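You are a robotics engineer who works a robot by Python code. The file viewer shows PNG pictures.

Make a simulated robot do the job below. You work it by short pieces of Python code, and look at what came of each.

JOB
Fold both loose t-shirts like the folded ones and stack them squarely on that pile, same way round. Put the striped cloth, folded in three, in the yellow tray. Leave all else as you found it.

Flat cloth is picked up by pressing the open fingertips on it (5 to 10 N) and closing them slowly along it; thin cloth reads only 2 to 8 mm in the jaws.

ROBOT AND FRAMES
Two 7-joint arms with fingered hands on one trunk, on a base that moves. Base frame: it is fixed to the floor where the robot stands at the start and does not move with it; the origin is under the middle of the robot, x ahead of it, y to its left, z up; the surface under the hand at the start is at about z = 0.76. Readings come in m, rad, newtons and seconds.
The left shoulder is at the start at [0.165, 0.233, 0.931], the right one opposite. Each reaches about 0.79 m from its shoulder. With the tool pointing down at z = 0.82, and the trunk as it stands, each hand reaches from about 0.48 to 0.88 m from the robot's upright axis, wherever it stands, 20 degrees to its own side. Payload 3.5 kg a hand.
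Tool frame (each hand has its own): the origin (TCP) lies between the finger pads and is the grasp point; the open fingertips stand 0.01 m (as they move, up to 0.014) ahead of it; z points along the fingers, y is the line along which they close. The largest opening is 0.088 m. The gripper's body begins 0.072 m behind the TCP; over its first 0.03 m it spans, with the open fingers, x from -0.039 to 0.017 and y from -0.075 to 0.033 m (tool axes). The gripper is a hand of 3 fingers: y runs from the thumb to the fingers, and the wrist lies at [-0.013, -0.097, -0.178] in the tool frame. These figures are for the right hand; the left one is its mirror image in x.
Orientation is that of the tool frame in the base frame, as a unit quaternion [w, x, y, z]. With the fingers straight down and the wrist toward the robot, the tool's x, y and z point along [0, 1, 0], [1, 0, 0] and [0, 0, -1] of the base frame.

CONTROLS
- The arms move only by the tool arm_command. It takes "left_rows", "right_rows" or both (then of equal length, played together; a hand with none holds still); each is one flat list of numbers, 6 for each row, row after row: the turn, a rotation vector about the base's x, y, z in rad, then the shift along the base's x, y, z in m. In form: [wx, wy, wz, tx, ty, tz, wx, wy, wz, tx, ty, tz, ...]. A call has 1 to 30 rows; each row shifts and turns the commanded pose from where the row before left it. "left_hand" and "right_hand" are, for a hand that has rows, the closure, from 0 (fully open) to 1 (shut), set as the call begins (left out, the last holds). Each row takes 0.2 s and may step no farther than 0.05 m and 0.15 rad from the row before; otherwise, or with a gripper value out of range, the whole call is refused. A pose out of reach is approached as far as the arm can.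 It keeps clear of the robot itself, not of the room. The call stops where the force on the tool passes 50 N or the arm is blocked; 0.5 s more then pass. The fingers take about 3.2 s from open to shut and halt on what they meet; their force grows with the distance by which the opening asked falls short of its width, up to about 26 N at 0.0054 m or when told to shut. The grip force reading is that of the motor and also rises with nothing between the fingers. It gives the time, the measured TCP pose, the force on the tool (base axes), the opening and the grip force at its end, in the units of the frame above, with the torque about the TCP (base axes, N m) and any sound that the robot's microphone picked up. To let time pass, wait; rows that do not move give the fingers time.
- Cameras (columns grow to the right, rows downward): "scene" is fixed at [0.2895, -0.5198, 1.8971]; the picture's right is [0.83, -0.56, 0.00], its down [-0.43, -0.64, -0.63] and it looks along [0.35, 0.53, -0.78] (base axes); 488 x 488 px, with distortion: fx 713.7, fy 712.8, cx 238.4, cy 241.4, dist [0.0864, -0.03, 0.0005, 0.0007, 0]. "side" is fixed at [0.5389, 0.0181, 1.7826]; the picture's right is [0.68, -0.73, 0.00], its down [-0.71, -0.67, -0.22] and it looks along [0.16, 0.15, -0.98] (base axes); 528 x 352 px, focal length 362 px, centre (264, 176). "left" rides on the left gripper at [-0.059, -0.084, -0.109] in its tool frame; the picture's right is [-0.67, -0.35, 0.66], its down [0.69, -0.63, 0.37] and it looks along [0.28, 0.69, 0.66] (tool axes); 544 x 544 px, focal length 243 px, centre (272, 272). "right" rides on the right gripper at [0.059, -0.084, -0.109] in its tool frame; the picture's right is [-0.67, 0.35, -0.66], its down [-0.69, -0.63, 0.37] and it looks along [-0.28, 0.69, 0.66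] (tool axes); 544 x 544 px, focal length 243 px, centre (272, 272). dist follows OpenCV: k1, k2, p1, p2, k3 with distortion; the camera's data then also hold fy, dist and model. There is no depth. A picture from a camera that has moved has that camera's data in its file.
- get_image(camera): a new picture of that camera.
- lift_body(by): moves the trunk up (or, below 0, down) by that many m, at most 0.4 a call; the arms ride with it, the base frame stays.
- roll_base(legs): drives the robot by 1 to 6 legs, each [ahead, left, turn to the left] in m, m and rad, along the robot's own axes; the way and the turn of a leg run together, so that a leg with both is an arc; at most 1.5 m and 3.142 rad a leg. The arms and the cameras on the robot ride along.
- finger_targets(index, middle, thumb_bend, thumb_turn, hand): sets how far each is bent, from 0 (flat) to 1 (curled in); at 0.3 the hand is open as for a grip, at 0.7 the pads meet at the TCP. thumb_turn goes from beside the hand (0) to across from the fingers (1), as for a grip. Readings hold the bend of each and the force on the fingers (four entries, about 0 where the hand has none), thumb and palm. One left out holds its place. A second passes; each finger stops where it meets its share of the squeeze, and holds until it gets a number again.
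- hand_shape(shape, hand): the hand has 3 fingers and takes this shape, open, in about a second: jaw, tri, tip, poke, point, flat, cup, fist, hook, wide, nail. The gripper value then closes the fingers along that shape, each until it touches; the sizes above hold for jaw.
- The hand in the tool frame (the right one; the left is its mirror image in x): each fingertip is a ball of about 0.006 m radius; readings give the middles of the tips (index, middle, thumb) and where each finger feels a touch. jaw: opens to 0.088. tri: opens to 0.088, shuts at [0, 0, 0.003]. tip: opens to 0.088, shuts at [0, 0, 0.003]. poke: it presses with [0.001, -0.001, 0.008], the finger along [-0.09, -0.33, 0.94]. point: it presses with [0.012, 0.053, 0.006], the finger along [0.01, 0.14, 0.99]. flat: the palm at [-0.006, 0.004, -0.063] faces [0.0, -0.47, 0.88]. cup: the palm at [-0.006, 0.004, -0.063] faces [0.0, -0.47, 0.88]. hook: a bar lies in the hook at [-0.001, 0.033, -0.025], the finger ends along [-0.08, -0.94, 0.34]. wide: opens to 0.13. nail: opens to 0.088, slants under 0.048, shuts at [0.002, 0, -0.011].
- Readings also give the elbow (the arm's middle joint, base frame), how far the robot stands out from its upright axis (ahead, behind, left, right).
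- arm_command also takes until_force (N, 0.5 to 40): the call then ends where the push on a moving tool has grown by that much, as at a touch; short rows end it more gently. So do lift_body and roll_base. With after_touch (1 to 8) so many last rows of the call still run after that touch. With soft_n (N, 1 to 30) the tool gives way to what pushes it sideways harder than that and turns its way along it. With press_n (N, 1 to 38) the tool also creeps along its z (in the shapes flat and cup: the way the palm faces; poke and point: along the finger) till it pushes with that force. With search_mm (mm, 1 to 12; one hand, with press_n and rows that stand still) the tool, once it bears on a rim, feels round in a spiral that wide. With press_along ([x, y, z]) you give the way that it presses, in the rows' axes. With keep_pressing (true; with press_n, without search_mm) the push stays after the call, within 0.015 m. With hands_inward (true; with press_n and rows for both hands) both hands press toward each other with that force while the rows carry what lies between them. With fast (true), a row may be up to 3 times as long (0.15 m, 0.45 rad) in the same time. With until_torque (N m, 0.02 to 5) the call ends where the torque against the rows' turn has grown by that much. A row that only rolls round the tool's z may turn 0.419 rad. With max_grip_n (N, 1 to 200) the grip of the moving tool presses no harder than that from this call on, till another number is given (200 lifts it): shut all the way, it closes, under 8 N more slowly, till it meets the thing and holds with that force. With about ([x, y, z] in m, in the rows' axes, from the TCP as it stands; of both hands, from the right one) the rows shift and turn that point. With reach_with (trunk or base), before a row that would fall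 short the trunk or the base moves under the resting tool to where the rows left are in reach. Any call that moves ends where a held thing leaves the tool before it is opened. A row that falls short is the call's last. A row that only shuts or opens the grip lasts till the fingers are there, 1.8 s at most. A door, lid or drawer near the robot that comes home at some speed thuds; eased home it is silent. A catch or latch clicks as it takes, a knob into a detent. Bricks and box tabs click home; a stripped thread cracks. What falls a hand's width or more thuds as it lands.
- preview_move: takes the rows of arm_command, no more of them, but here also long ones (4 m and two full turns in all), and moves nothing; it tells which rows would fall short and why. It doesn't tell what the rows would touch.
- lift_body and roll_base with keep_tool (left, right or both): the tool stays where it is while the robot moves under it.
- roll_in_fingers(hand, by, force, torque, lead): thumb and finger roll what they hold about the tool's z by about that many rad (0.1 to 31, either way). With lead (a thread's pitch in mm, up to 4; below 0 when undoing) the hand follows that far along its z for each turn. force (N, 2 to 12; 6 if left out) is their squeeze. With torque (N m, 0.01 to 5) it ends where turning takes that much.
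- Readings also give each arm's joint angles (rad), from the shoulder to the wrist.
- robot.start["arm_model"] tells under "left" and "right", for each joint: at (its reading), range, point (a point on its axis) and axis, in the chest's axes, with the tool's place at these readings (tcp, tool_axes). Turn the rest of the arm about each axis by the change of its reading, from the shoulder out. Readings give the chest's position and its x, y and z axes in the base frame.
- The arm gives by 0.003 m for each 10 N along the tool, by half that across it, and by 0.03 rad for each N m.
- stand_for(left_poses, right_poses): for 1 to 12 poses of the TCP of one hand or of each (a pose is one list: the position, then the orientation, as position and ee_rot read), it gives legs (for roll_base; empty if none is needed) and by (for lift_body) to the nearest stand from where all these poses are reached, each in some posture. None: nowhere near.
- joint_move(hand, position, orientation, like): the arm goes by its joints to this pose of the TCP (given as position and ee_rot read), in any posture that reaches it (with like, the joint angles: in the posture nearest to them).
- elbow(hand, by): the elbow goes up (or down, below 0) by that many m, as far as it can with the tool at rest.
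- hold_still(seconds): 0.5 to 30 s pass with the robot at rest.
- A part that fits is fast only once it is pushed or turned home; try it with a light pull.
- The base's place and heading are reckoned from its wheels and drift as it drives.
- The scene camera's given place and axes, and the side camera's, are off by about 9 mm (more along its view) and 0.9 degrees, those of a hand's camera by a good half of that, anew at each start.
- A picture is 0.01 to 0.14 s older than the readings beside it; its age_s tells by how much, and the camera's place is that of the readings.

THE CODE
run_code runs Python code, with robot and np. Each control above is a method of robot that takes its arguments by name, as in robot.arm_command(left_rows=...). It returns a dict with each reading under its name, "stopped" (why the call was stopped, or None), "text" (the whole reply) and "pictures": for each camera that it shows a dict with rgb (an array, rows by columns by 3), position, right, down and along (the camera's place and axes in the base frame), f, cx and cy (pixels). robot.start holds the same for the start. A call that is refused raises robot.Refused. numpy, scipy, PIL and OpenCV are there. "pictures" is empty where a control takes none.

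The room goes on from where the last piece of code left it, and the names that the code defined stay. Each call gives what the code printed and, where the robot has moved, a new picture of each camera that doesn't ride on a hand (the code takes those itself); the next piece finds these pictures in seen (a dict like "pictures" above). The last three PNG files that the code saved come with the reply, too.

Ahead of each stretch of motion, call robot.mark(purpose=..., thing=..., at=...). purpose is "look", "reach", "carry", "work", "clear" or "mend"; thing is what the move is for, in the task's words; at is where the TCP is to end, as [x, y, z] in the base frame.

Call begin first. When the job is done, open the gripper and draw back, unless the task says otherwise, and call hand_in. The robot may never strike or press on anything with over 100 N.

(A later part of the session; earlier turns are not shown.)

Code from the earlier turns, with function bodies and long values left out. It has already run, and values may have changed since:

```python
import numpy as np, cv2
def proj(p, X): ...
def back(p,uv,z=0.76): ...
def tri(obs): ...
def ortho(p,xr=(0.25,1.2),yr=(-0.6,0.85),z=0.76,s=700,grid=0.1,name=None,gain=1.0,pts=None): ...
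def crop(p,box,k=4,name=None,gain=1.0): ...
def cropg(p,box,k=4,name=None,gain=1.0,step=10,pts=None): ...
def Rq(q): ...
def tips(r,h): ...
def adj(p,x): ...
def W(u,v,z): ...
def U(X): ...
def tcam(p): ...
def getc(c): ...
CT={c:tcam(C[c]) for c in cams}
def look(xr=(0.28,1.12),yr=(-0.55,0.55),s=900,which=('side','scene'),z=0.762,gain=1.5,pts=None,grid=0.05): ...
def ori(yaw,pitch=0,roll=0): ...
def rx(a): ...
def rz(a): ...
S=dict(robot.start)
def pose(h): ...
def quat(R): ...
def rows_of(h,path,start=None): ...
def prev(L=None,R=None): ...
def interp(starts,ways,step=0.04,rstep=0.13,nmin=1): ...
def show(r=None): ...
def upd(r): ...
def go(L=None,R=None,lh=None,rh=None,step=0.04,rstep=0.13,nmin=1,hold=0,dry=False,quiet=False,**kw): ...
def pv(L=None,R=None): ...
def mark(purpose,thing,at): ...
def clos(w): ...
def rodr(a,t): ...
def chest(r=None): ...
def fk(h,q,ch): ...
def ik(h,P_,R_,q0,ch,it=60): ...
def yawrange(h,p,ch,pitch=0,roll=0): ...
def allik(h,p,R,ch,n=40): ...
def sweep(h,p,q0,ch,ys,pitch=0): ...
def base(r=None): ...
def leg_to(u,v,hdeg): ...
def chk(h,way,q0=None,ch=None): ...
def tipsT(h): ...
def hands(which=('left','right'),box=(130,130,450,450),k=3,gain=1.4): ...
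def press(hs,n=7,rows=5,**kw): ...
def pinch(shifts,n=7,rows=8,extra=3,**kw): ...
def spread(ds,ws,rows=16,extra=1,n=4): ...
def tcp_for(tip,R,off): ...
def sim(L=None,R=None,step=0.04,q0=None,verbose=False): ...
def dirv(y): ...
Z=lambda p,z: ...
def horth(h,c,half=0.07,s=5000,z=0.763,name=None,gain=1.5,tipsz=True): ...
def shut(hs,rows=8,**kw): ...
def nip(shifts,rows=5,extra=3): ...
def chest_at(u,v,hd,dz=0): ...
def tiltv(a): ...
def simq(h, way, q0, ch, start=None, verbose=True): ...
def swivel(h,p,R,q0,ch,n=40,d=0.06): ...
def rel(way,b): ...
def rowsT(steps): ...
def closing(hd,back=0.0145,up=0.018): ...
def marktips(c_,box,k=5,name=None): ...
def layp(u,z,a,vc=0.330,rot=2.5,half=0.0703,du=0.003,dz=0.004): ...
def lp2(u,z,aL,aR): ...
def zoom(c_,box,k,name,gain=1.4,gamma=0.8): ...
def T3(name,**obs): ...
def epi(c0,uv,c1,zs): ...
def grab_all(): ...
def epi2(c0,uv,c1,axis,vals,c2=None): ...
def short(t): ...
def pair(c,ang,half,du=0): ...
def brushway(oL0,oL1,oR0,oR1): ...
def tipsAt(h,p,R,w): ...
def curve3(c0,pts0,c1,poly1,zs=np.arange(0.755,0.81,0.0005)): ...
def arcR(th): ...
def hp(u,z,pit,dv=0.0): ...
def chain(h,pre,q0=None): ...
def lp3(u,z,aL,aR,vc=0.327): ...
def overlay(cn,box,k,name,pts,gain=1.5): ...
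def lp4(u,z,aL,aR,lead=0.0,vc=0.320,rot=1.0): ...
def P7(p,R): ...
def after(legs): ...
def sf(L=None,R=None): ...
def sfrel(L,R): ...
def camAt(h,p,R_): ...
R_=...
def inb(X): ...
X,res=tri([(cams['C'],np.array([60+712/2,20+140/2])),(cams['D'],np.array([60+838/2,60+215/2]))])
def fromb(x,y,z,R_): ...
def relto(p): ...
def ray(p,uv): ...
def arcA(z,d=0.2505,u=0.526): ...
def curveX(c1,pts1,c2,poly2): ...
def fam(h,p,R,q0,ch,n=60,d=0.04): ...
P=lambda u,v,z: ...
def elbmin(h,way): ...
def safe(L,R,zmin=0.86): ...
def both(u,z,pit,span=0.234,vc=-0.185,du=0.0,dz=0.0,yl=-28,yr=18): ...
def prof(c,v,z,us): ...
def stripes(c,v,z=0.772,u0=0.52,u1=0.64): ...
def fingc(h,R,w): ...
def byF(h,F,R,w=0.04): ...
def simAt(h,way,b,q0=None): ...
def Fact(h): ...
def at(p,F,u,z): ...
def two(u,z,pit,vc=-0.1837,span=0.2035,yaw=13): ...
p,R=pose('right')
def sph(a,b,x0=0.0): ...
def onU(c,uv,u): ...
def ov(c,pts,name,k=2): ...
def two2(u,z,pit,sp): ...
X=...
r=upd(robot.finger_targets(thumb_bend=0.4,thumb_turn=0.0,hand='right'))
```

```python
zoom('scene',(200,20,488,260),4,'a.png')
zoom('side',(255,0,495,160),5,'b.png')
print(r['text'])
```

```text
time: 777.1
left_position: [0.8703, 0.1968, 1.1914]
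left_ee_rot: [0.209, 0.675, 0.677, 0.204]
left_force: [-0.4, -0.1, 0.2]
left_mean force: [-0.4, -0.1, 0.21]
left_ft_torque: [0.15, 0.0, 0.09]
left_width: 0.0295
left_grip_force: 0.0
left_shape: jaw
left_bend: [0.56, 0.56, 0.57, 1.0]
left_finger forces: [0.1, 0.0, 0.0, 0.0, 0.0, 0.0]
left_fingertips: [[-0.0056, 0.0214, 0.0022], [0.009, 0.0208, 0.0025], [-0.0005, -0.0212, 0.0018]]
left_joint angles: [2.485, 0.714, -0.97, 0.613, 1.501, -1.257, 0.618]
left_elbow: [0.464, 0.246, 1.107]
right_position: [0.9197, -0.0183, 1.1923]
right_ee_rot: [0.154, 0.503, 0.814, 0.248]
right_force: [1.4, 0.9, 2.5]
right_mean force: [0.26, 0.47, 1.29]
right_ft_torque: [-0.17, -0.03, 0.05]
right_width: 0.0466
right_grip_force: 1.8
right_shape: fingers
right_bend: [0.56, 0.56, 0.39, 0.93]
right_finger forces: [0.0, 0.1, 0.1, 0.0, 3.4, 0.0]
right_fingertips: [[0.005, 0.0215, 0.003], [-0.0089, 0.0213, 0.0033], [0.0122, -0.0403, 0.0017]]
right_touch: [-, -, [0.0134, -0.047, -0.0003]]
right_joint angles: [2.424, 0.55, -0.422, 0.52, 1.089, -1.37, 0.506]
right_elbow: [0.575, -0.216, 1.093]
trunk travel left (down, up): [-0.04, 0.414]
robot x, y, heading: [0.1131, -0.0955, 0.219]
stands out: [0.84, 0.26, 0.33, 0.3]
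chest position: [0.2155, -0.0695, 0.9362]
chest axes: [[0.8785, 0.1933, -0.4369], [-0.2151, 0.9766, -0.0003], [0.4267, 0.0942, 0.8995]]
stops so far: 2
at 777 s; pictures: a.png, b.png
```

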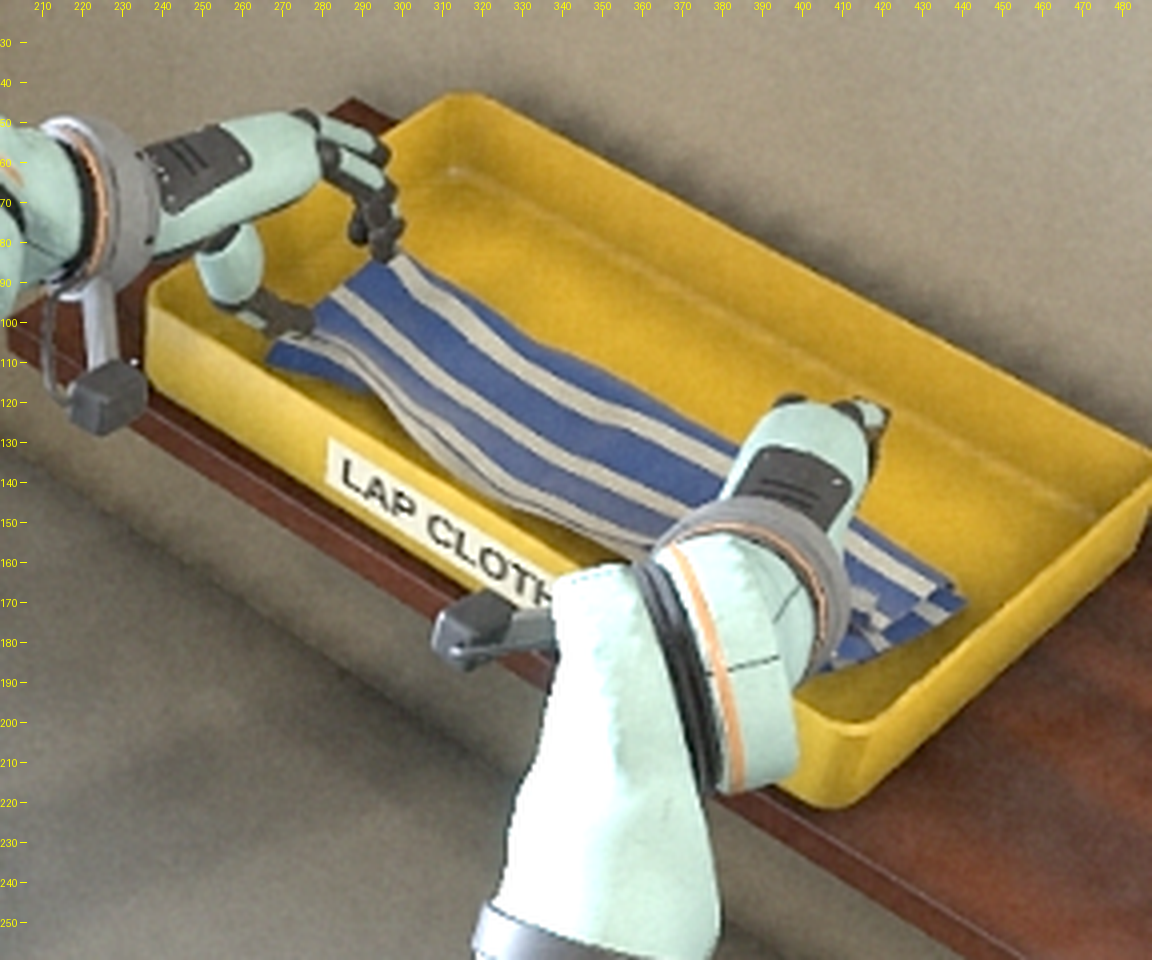

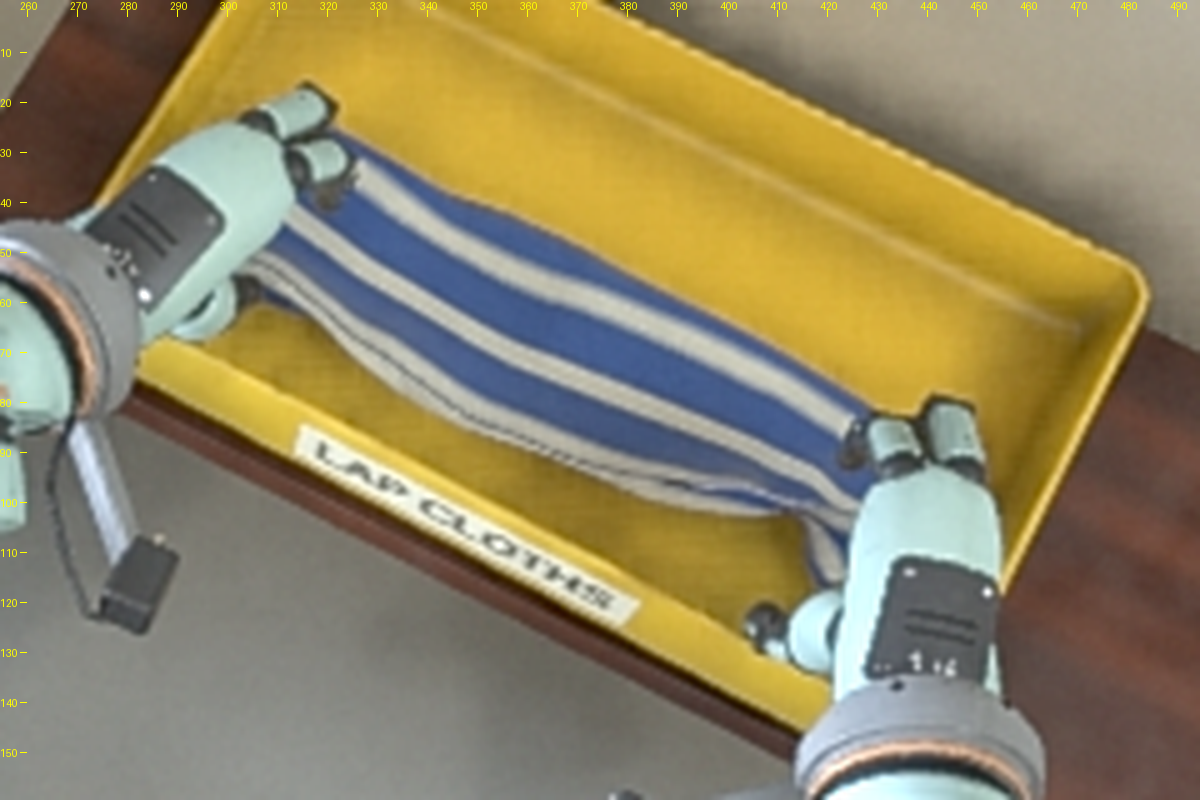

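```python
Rw=[(np.array([0.917,-0.236,1.196]),ori(13,42))]
if safe(None,Rw):
    mark('mend','striped cloth: free the thumb from the tray rim, on the way behind the flap',Rw[-1][0])
    go(R=Rw,step=0.015)
    print(S['right_bend'],S['right_fingertips']); print(tipsT('right'))
```

```text
right elbow min 1.080; OK
t=778.8 stopped=None
 left: p=[ 0.8919 -0.0081  1.1919] F=[-0.2 -0.3  0.2] w=0.0295 g=0.1 ff=[0.0, 0.0, 0.0, 0.1, 0.0, 0.1] elb=[0.508 0.133 1.107] q=[ 2.48  0.71 -0.97  0.61  1.5  -1.26  0.62]
 right: p=[ 0.9186 -0.2356  1.1946] F=[-1.3  0.7  1. ] w=0.0528 g=0.2 ff=[0.0, 0.0, 0.1, 0.1, 0.0, 0.0] elb=[ 0.518 -0.349  1.079] q=[ 2.37  0.56 -0.44  0.53  1.02 -1.14  0.43] ["right joints allow a turn about the tool's z of: [0.524, -0.175]", 'stops so far: 2']
[0.56, 0.56, 0.4, 0.76] [[0.005, 0.0215, 0.003], [-0.0089, 0.0213, 0.0033], [0.0312, -0.0407, -0.0017]]
[[ 0.935  -0.2267  1.2068]
 [ 0.9382 -0.2402  1.2064]
 [ 0.881  -0.2124  1.1686]]
at 779 s; pictures: scene, side
```

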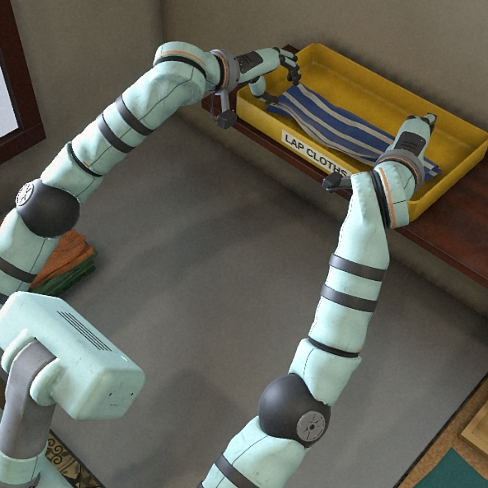

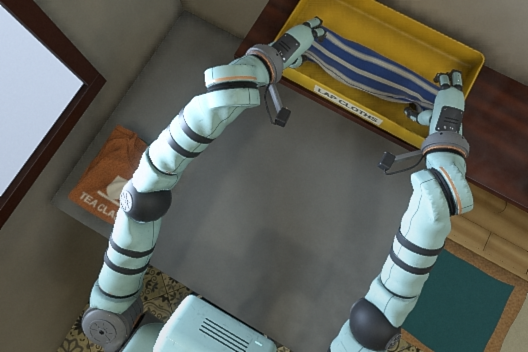

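```python
mark('work','striped cloth: stroke the raised flap corner flat',(0.895,-0.238,1.137))
r=upd(robot.finger_targets(thumb_bend=0.8,thumb_turn=0.0,hand='right')); show(r)
print(S['right_bend'],S['right_fingertips']); print(tipsT('right'))
grab_all()
zoom('right',(60,120,460,520),3,'a.png')
zoom('side',(380,60,495,160),9,'b.png')
zoom('left',(440,0,544,160),7,'c.png')
```

```text
t=780.8 stopped=None
 left: p=[ 0.8919 -0.0082  1.1918] F=[-0.3 -0.2  0.2] w=0.0295 g=0.0 ff=[0.0, 0.0, 0.1, 0.0, 0.0, 0.0] elb=[0.508 0.133 1.107] q=[ 2.48  0.71 -0.97  0.61  1.5  -1.26  0.62]
 right: p=[ 0.9178 -0.2361  1.1954] F=[-1.2  0.8  1.1] w=0.0216 g=0.0 ff=[0.0, 0.0, 0.0, 0.0, 0.0, 0.1] elb=[ 0.518 -0.349  1.079] q=[ 2.37  0.56 -0.44  0.54  1.02 -1.15  0.43] ['stops so far: 2']
[0.56, 0.56, 0.82, 0.58] [[0.005, 0.0215, 0.003], [-0.0089, 0.0213, 0.0033], [0.0359, 0.0091, -0.0115]]
[[ 0.9342 -0.2271  1.2076]
 [ 0.9374 -0.2406  1.2072]
 [ 0.9087 -0.2013  1.2101]]
at 781 s; pictures: scene, side, a.png, b.png, c.png
```

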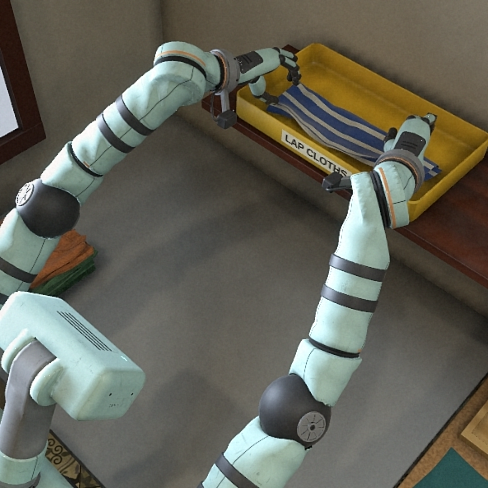

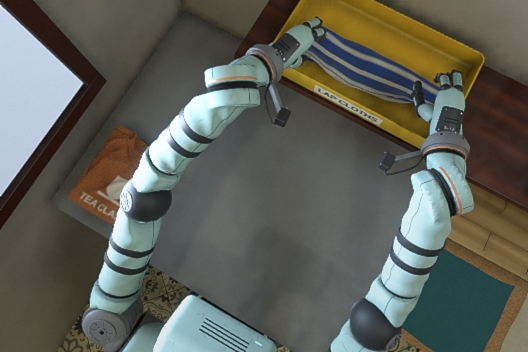

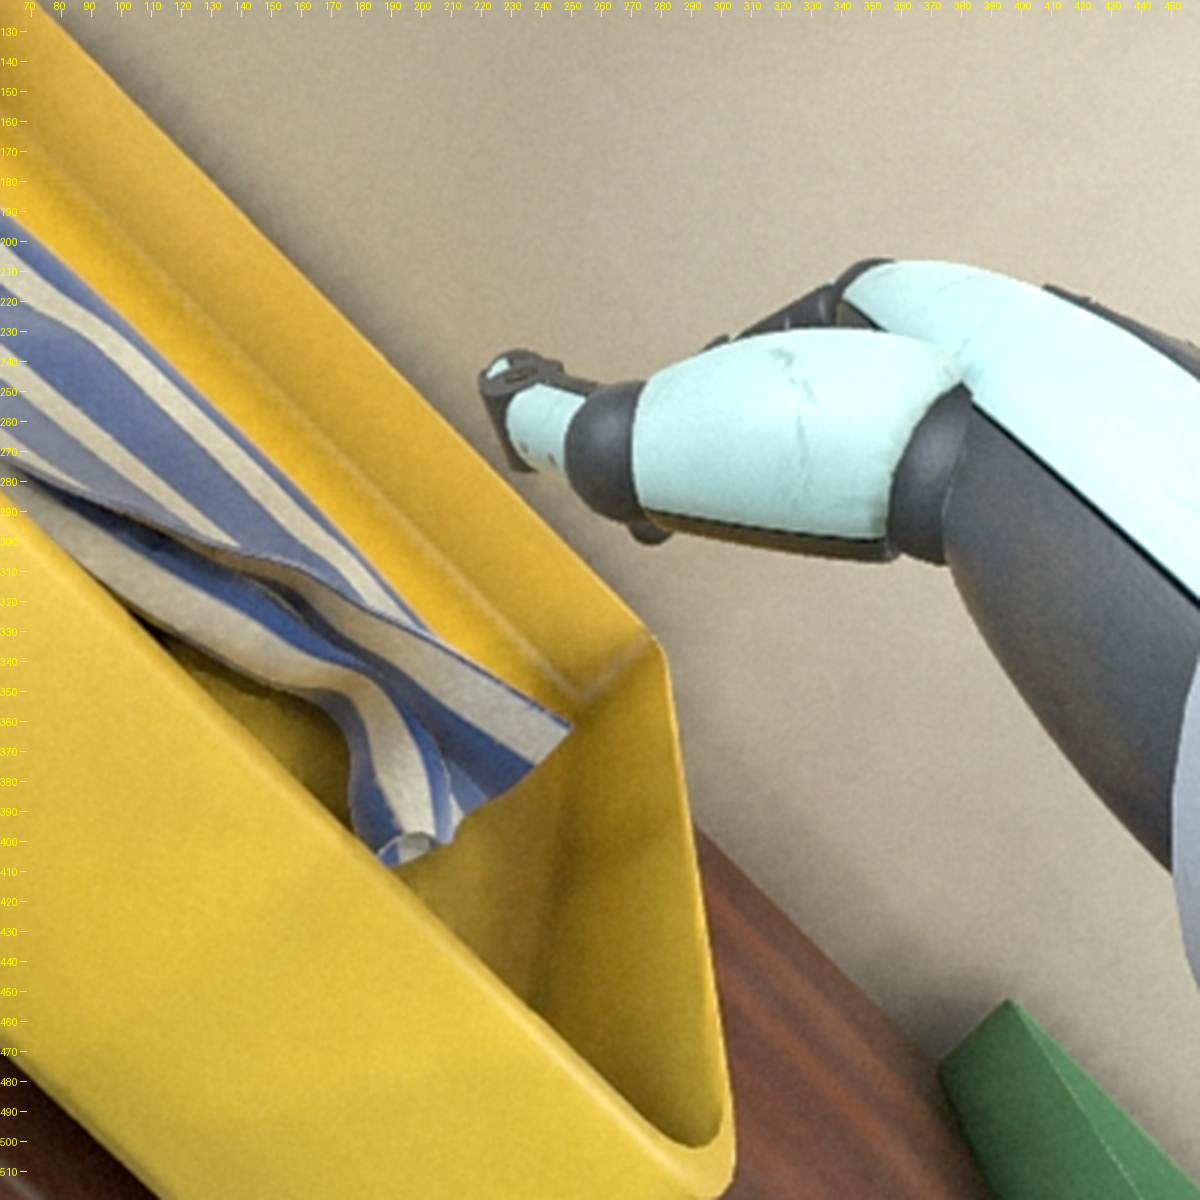

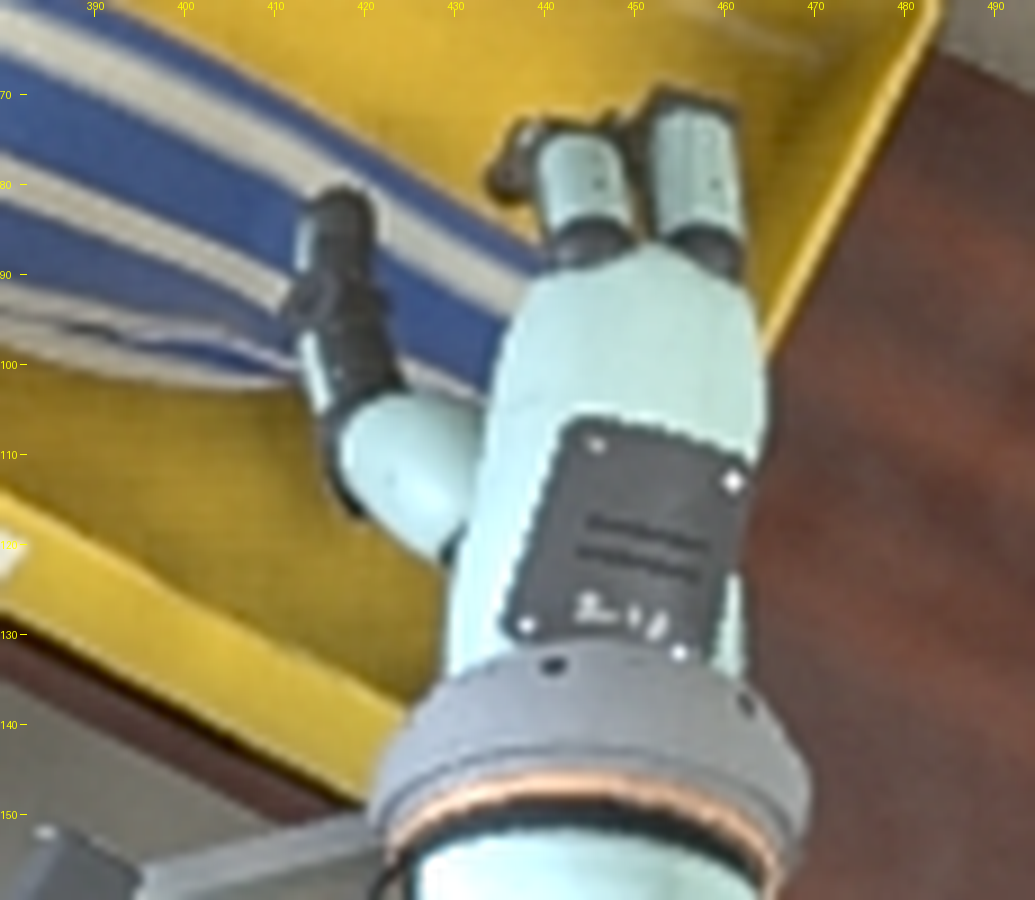

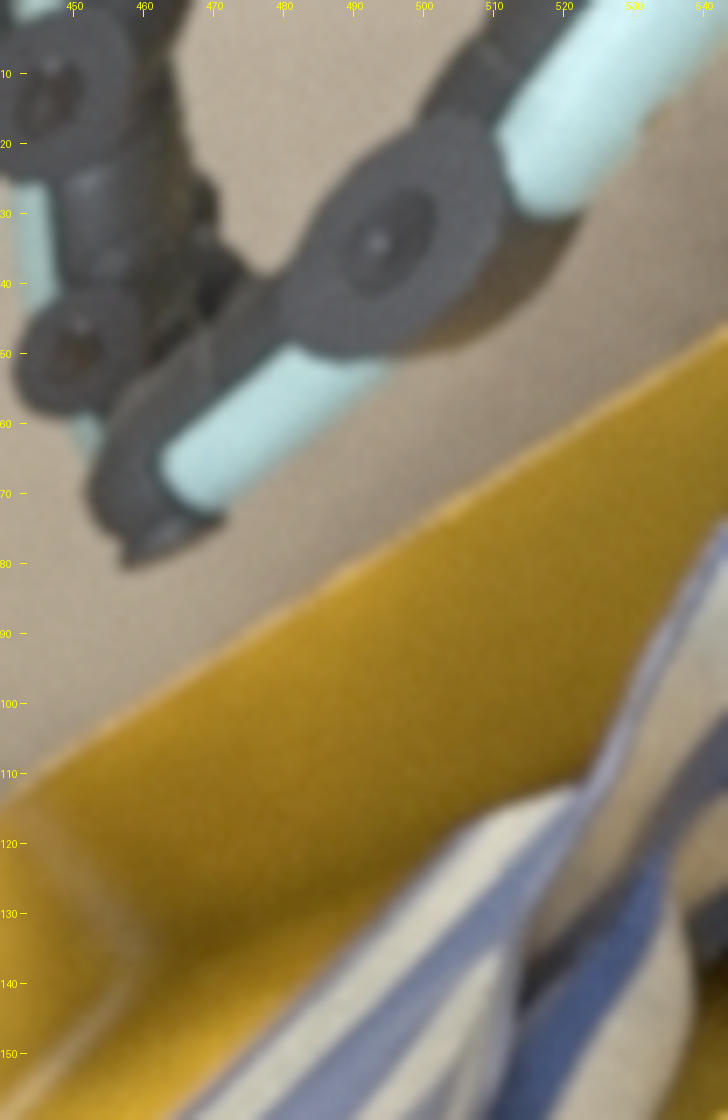

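```python
zoom('scene',(380,110,460,210),10,'a.png')
zoom('right',(130,280,290,430),7,'b.png')
c=CT['right']; print({k:(np.round(v,4) if k!='rgb' else None) for k,v in c.items() if k in('position','along','right','down')})
def ray(c,px):
    d=np.array(c['along'])+np.array(c['right'])*(px[0]-c['cx'])/c['f']+np.array(c['down'])*(px[1]-c['cy'])/c['f']; return np.array(c['position']),d/np.linalg.norm(d)
for nm,px in dict(corner=(250,362),stripe=(238,374),base=(215,395),nearcorner=(190,408),archtop=(177,345)).items():
    o,d=ray(c,px)
    print(nm,[np.round(o+d*(z-o[2])/d[2],3).tolist() for z in (1.13,1.14,1.15,1.16,1.17)])
```

```text
{'position': array([ 0.7794, -0.2185,  1.2205]), 'right': array([-0.0184, -0.6901,  0.7235]), 'down': array([-0.0663, -0.7212, -0.6896]), 'along': array([ 0.9976, -0.0608, -0.0324])}
corner [[1.029, -0.286, 1.13], [1.002, -0.279, 1.14], [0.974, -0.271, 1.15], [0.946, -0.264, 1.16], [0.919, -0.256, 1.17]]
stripe [[0.987, -0.276, 1.13], [0.964, -0.269, 1.14], [0.941, -0.263, 1.15], [0.919, -0.257, 1.16], [0.896, -0.25, 1.17]]
base [[0.938, -0.262, 1.13], [0.921, -0.257, 1.14], [0.903, -0.252, 1.15], [0.886, -0.247, 1.16], [0.868, -0.243, 1.17]]
nearcorner [[0.912, -0.25, 1.13], [0.897, -0.247, 1.14], [0.882, -0.243, 1.15], [0.868, -0.24, 1.16], [0.853, -0.236, 1.17]]
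archtop [[0.95, -0.22, 1.13], [0.931, -0.22, 1.14], [0.912, -0.219, 1.15], [0.894, -0.219, 1.16], [0.875, -0.219, 1.17]]
at 781 s; pictures: a.png, b.png
```

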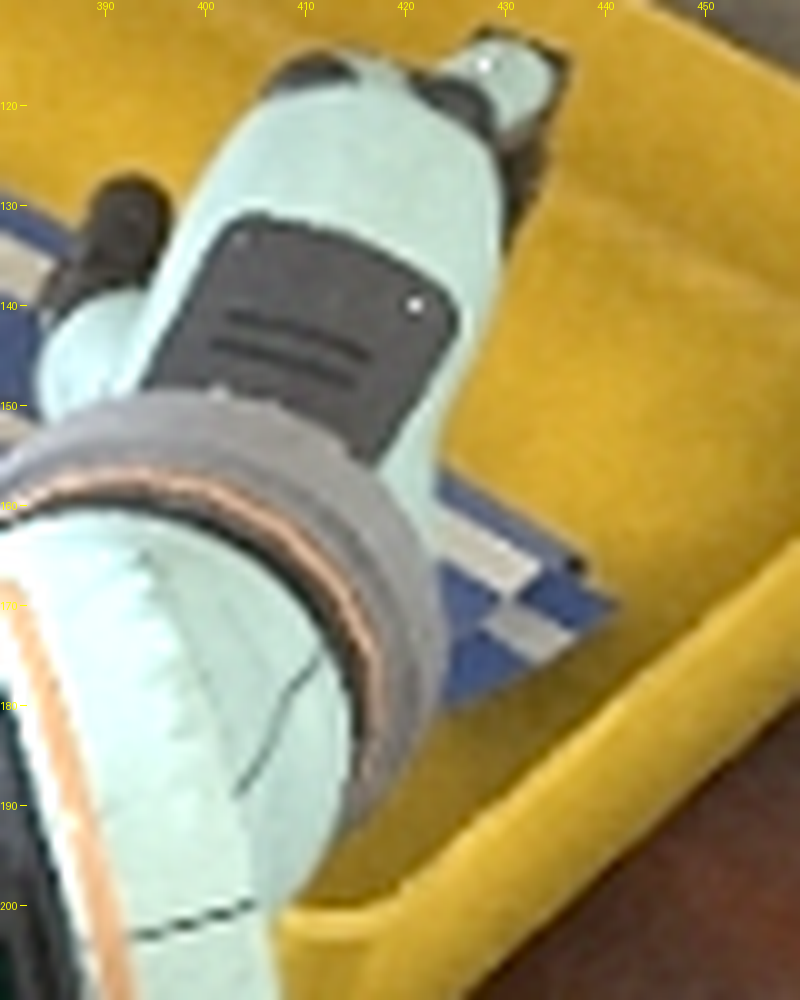

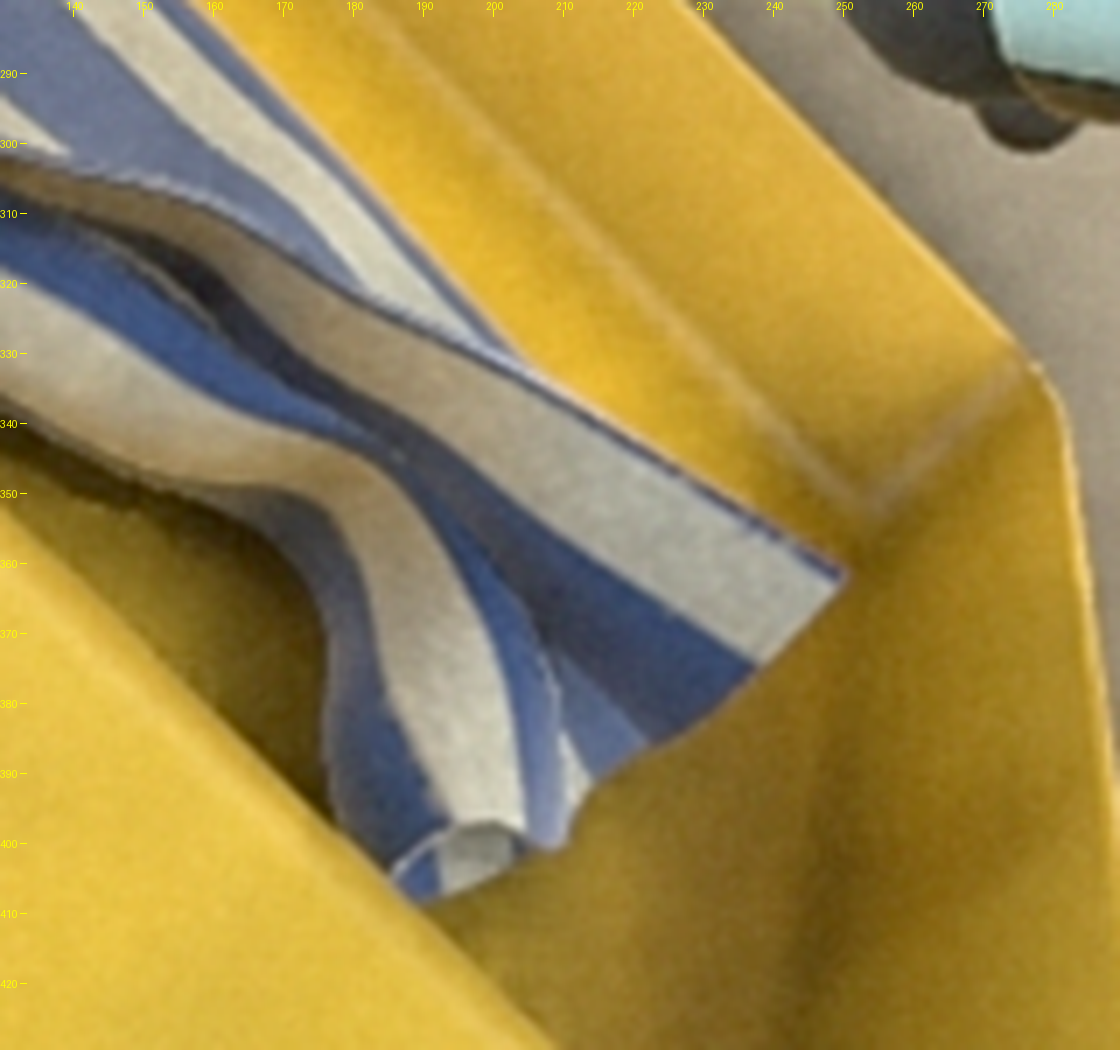

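```python
mark('work','striped cloth: stroke the raised flap corner flat',(0.917,-0.24,1.143))
r=upd(robot.finger_targets(index=0.42,middle=0.42,thumb_turn=0.0,hand='right'))
print(S['right_bend'],S['right_fingertips']); print(tipsT('right'))
Rw=[(np.array([0.926,-0.241,1.172]),ori(13,40)),(np.array([0.925,-0.241,1.158]),ori(13,37))]
if safe(None,Rw):
    go(R=Rw,step=0.015)
    print(S['right_bend'],S['right_fingertips']); print(tipsT('right'))
grab_all()
zoom('right',(60,160,420,520),3,'a.png')
zoom('side',(380,60,495,160),9,'b.png')
zoom('left',(420,30,544,170),7,'c.png')
```

```text
[0.42, 0.42, 0.85, 0.23] [[0.0051, 0.0364, 0.0039], [-0.0087, 0.0369, 0.0037], [0.0575, 0.019, -0.0313]]
[[ 0.9457 -0.2244  1.2168]
 [ 0.949  -0.2377  1.2172]
 [ 0.8982 -0.1817  1.2314]]
right elbow min 1.071; OK
t=783.2 stopped=None
 left: p=[ 0.8918 -0.0082  1.192 ] F=[-0.1  0.   0.2] w=0.0295 g=0.0 ff=[0.0, 0.0, 0.0, 0.1, 0.0, 0.0] elb=[0.508 0.133 1.107] q=[ 2.48  0.71 -0.97  0.61  1.5  -1.26  0.62]
 right: p=[ 0.9248 -0.2408  1.1576] F=[-0.6  1.5  0.9] w=0.0570 g=0.1 ff=[0.0, 0.1, 0.1, 0.1, 0.1, 0.0] elb=[ 0.524 -0.352  1.065] q=[ 2.32  0.56 -0.43  0.55  1.03 -1.21  0.45] ["right joints allow a turn about the tool's z of: [0.524, -0.175]", 'stops so far: 2']
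[0.42, 0.42, 0.87, 0.19] [[0.0051, 0.0364, 0.0039], [-0.0087, 0.0369, 0.0037], [0.0618, 0.0184, -0.0387]]
[[ 0.9544 -0.229   1.1764]
 [ 0.9576 -0.2424  1.1769]
 [ 0.903  -0.1824  1.1997]]
at 783 s; pictures: scene, side, a.png, b.png, c.png
```

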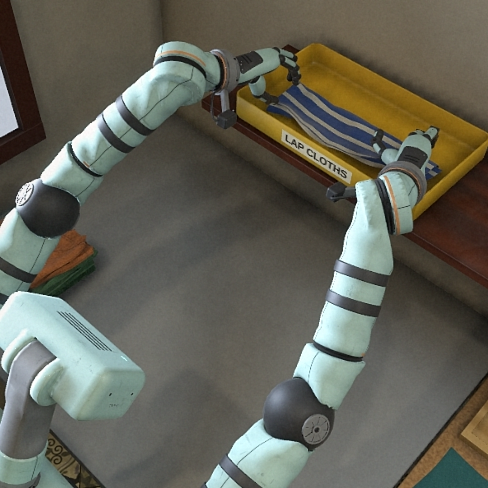

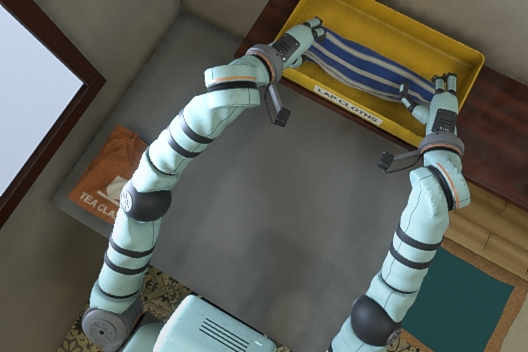

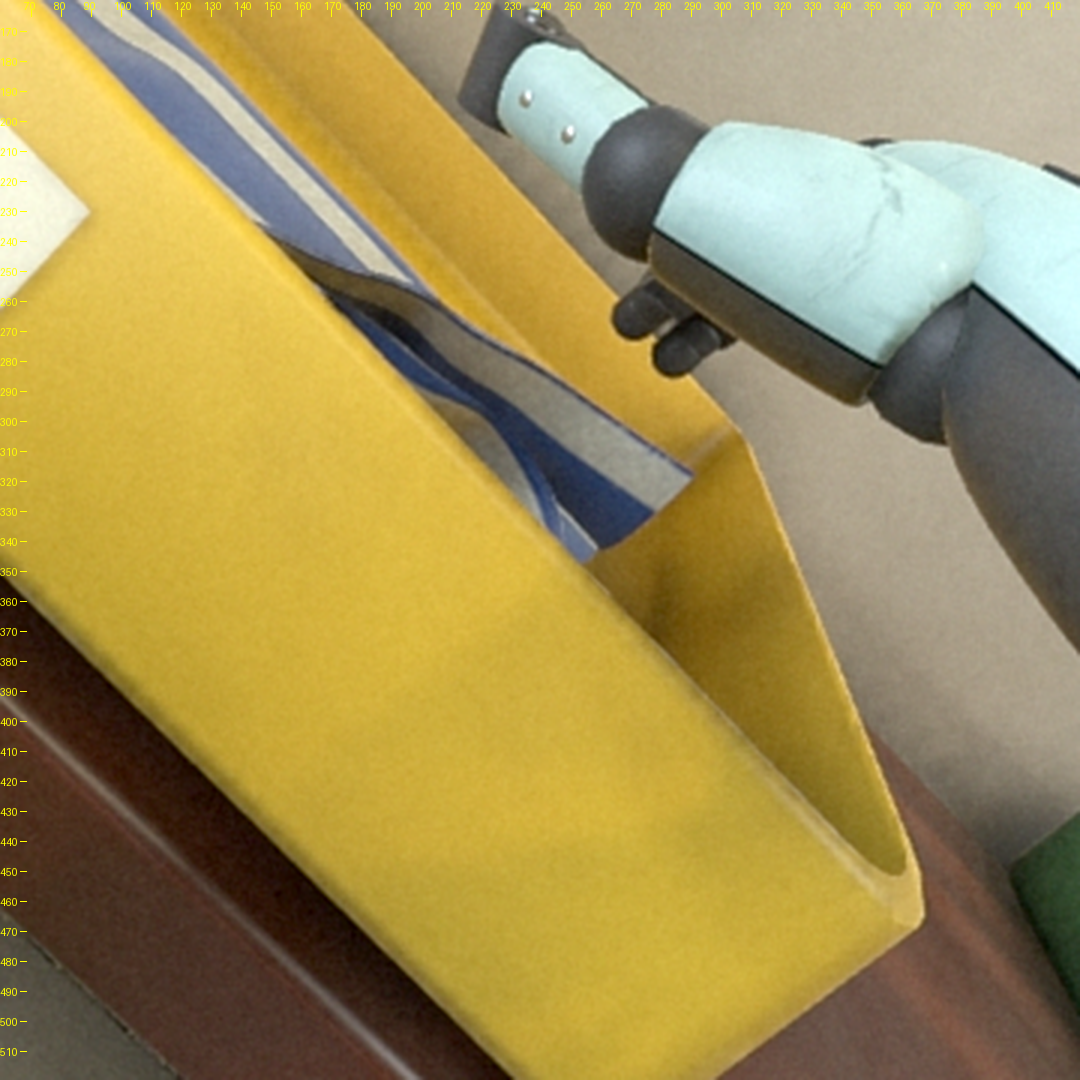

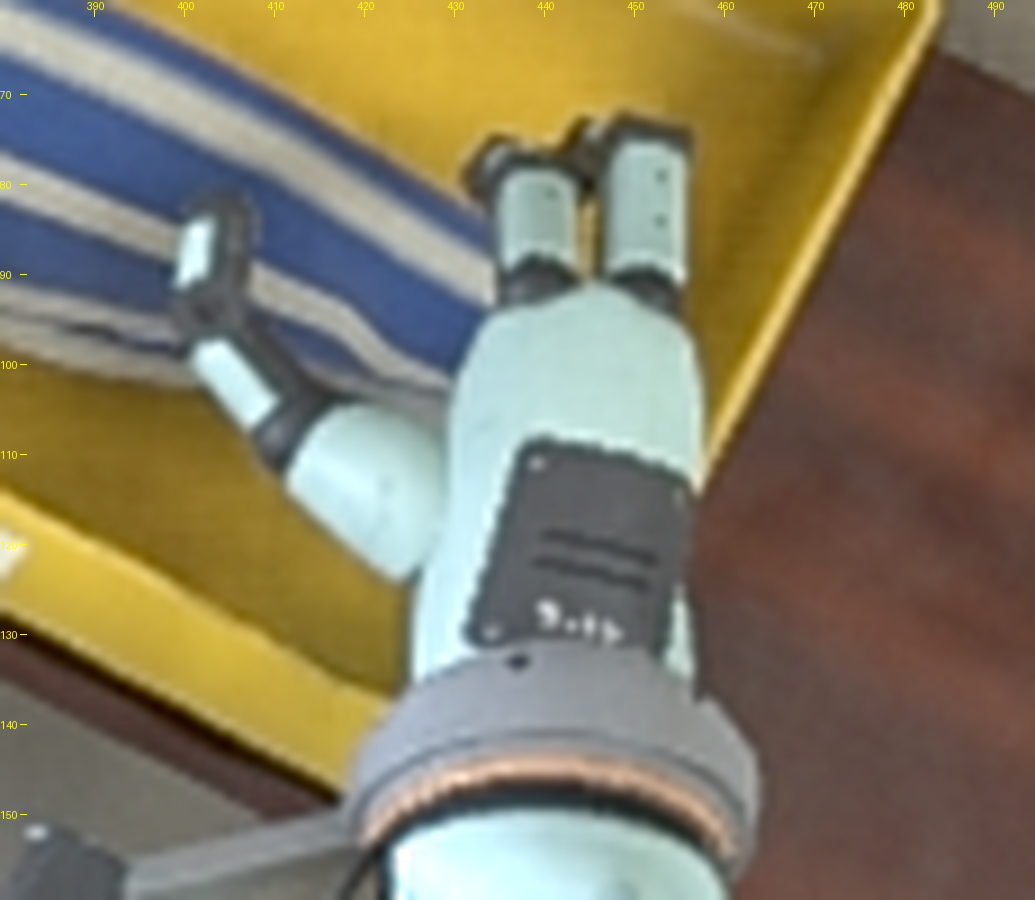

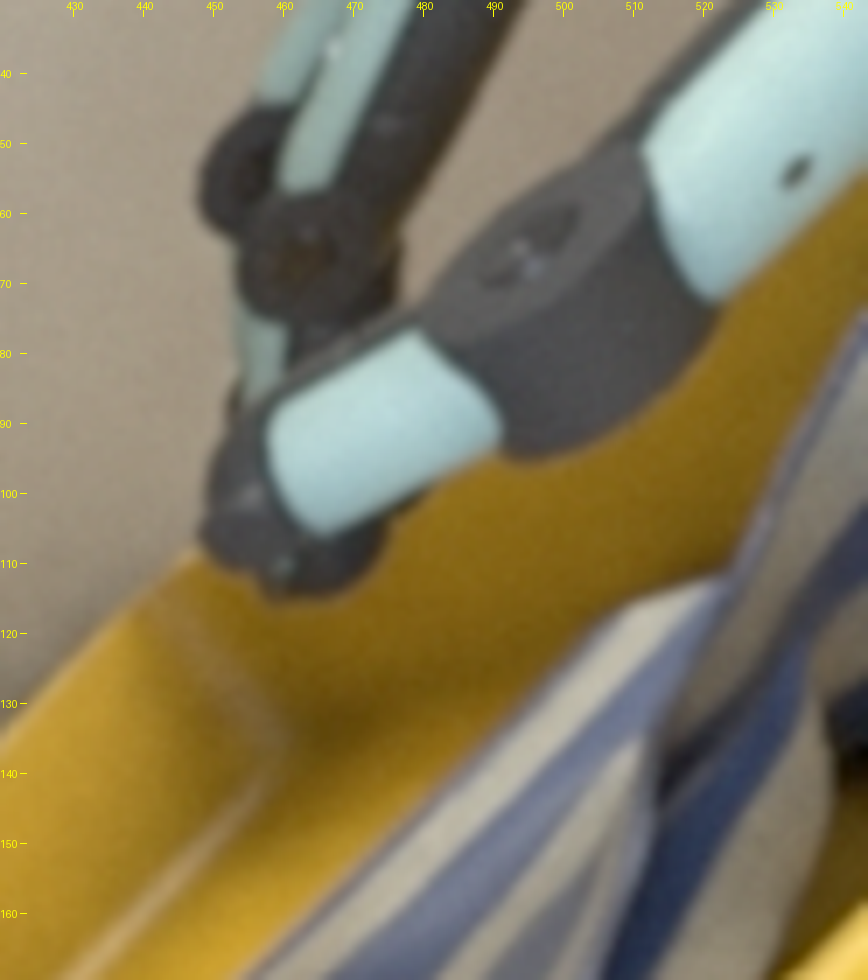

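```python
X,res=tri([(c,np.array([250.,362])),(CT['right'],np.array([290.,318]))]); print('corner',X,res)
X,res=tri([(c,np.array([238.,374])),(CT['right'],np.array([277.,330.5]))]); print('stripe',X,res)
X,res=tri([(c,np.array([222.,386])),(CT['right'],np.array([259.,342.5]))]); print('base',X,res)
p,R_=pose('right')
for nm,s_,r_ in (('pod',(420,113),(330,245)),('mcp',(412,106),(273,221)),('index',(433.5,79),(271,265)),('thumbtip',(404.5,84),(236,155))):
    X=T3(nm,side=s_,right=r_); print('   tool',np.round(R_.T@(X-p),4))
```

```text
Traceback (most recent call last):
  File "code340", line 1, in <module>
    X,res=tri([(c,np.array([250.,362])),(CT['right'],np.array([290.,318]))]); print('corner',X,res)
          ~~~^^^^^^^^^^^^^^^^^^^^^^^^^^^^^^^^^^^^^^^^^^^^^^^^^^^^^^^^^^^^^^^
  File "code2", line 28, in tri
    d=ray(p,uv); M=np.eye(3)-np.outer(d,d); A+=M; b+=M@p['position']
                   ~~~~~~~~~^~~~~~~~~~~~~~
ValueError: operands could not be broadcast together with shapes (3,3) (6,6)
at 783 s; pictures: none, as the robot has not moved
```

```python
import cv2
print({k:(v if k!='rgb' else None) for k,v in CT['scene'].items()})
def ray(p,uv):
    K=np.array([[p['f'],0,p['cx']],[0,p.get('fy',p['f']),p['cy']],[0,0,1.]])
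    if p.get('dist') is not None:
        x,y=cv2.undistortPoints(np.array([[uv]],float),K,np.array(p['dist'],float))[0,0]
    else:
        x,y=(uv[0]-K[0,2])/K[0,0],(uv[1]-K[1,2])/K[1,1]
    d=np.array(p['along'])+x*np.array(p['right'])+y*np.array(p['down'])
    return d/np.linalg.norm(d)
X,res=tri([(c,np.array([250.,362])),(CT['right'],np.array([290.,318]))]); print('corner',X,res)
X,res=tri([(c,np.array([238.,374])),(CT['right'],np.array([277.,330.5]))]); print('stripe',X,res)
X,res=tri([(c,np.array([222.,386])),(CT['right'],np.array([259.,342.5]))]); print('base',X,res)
p,R_=pose('right')
for nm,s_,r_ in (('pod',(420,113),(330,245)),('mcp',(412,106),(273,221)),('index',(433.5,79),(271,265)),('thumbtip',(404.5,84),(236,155))):
    X=T3(nm,side=s_,right=r_); print('   tool',np.round(R_.T@(X-p),4))
```

```text
{'position': array([ 0.1626, -0.5682,  1.8992]), 'right': array([ 0.684 , -0.7293,  0.019 ]), 'down': array([-0.5495, -0.5322, -0.6439]), 'along': array([ 0.4797,  0.43  , -0.7648]), 'f': 713.7, 'cx': 238.4, 'cy': 241.4, 'fy': 712.8, 'dist': array([ 0.0864, -0.03  ,  0.0005,  0.0007,  0.    ]), 'model': 'radial', 'age_s': 0.035, 'rgb': None}
corner [ 0.9253 -0.258   1.1676] [np.float64(0.00019910675439863032), np.float64(0.00019910675439881634)]
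stripe [ 0.9259 -0.2585  1.1568] [np.float64(9.830858078424884e-05), np.float64(9.830858078440636e-05)]
base [ 0.929  -0.2578  1.1427] [np.float64(0.00022921037388613463), np.float64(0.00022921037388575548)]
pod [ 0.862  -0.2274  1.203 ] [0.0047 0.0047]
   tool [ 0.0268 -0.0193 -0.0714]
mcp [ 0.8724 -0.211   1.1954] [0.0038 0.0038]
   tool [ 0.0406 -0.0129 -0.057 ]
index [ 0.9488 -0.2254  1.1775] [0.0034 0.0034]
   tool [0.0098 0.0333 0.0002]
thumbtip [ 0.8981 -0.1796  1.2035] [0.0019 0.0019]
   tool [ 0.0656  0.0174 -0.0443]
at 783 s; pictures: none, as the robot has not moved
```

```python
Rw=[(np.array([0.914,-0.240,1.155]),ori(13,34)),(np.array([0.903,-0.239,1.147]),ori(13,30)),(np.array([0.899,-0.239,1.141]),ori(13,27))]
if safe(None,Rw):
    mark('work','striped cloth: stroke the raised flap corner flat',Rw[-1][0])
    r=upd(robot.finger_targets(index=0.7,middle=0.7,thumb_turn=0.0,hand='right'))
    print(S['right_bend'],S['right_fingertips'],S['right_finger forces']); print(tipsT('right'))
    go(R=Rw,step=0.006,until_force=6)
    print(S['right_bend'],S['right_fingertips'],S.get('right_touch')); print(tipsT('right'))
grab_all()
zoom('right',(120,180,360,420),4,'a.png')
zoom('side',(380,60,495,160),9,'b.png')
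zoom('scene',(370,110,470,210),10,'c.png')
```

```text
right elbow min 1.068; OK
[0.57, 0.58, 0.84, 0.11] [[0.0048, 0.0179, 0.0045], [-0.0099, 0.0174, 0.0063], [0.0642, 0.019, -0.0424]] [0.1, 0.1, 0.0, 0.0, 0.0, 0.0]
[[ 0.9403 -0.2324  1.165 ]
 [ 0.9442 -0.2466  1.1633]
 [ 0.9005 -0.1805  1.2032]]
t=786.4 stopped=None
 left: p=[ 0.892  -0.0081  1.1917] F=[ 0.3 -0.2 -0.3] w=0.0295 g=0.0 ff=[0.0, 0.1, 0.1, 0.0, 0.0, 0.0] elb=[0.508 0.133 1.107] q=[ 2.48  0.71 -0.97  0.61  1.5  -1.26  0.62]
 right: p=[ 0.8987 -0.2387  1.1413] F=[-0.2  0.   1.1] w=0.0653 g=0.1 ff=[0.0, 0.0, 0.1, 0.0, 0.0, 0.0] elb=[ 0.52  -0.345  1.075] q=[ 2.36  0.55 -0.4   0.53  1.12 -1.46  0.52] ["right joints allow a turn about the tool's z of: [0.524, -0.175]", 'stops so far: 2']
[0.7, 0.7, 0.86, 0.06] [[0.0049, 0.0061, 0.0028], [-0.0091, 0.006, 0.0024], [0.0654, 0.023, -0.0469]] [None, None, [0.0134, -0.047, -0.0003]]
[[ 0.9041 -0.2324  1.1415]
 [ 0.907  -0.2461  1.1419]
 [ 0.883  -0.1751  1.1933]]
at 786 s; pictures: scene, side, a.png, b.png, c.png
```

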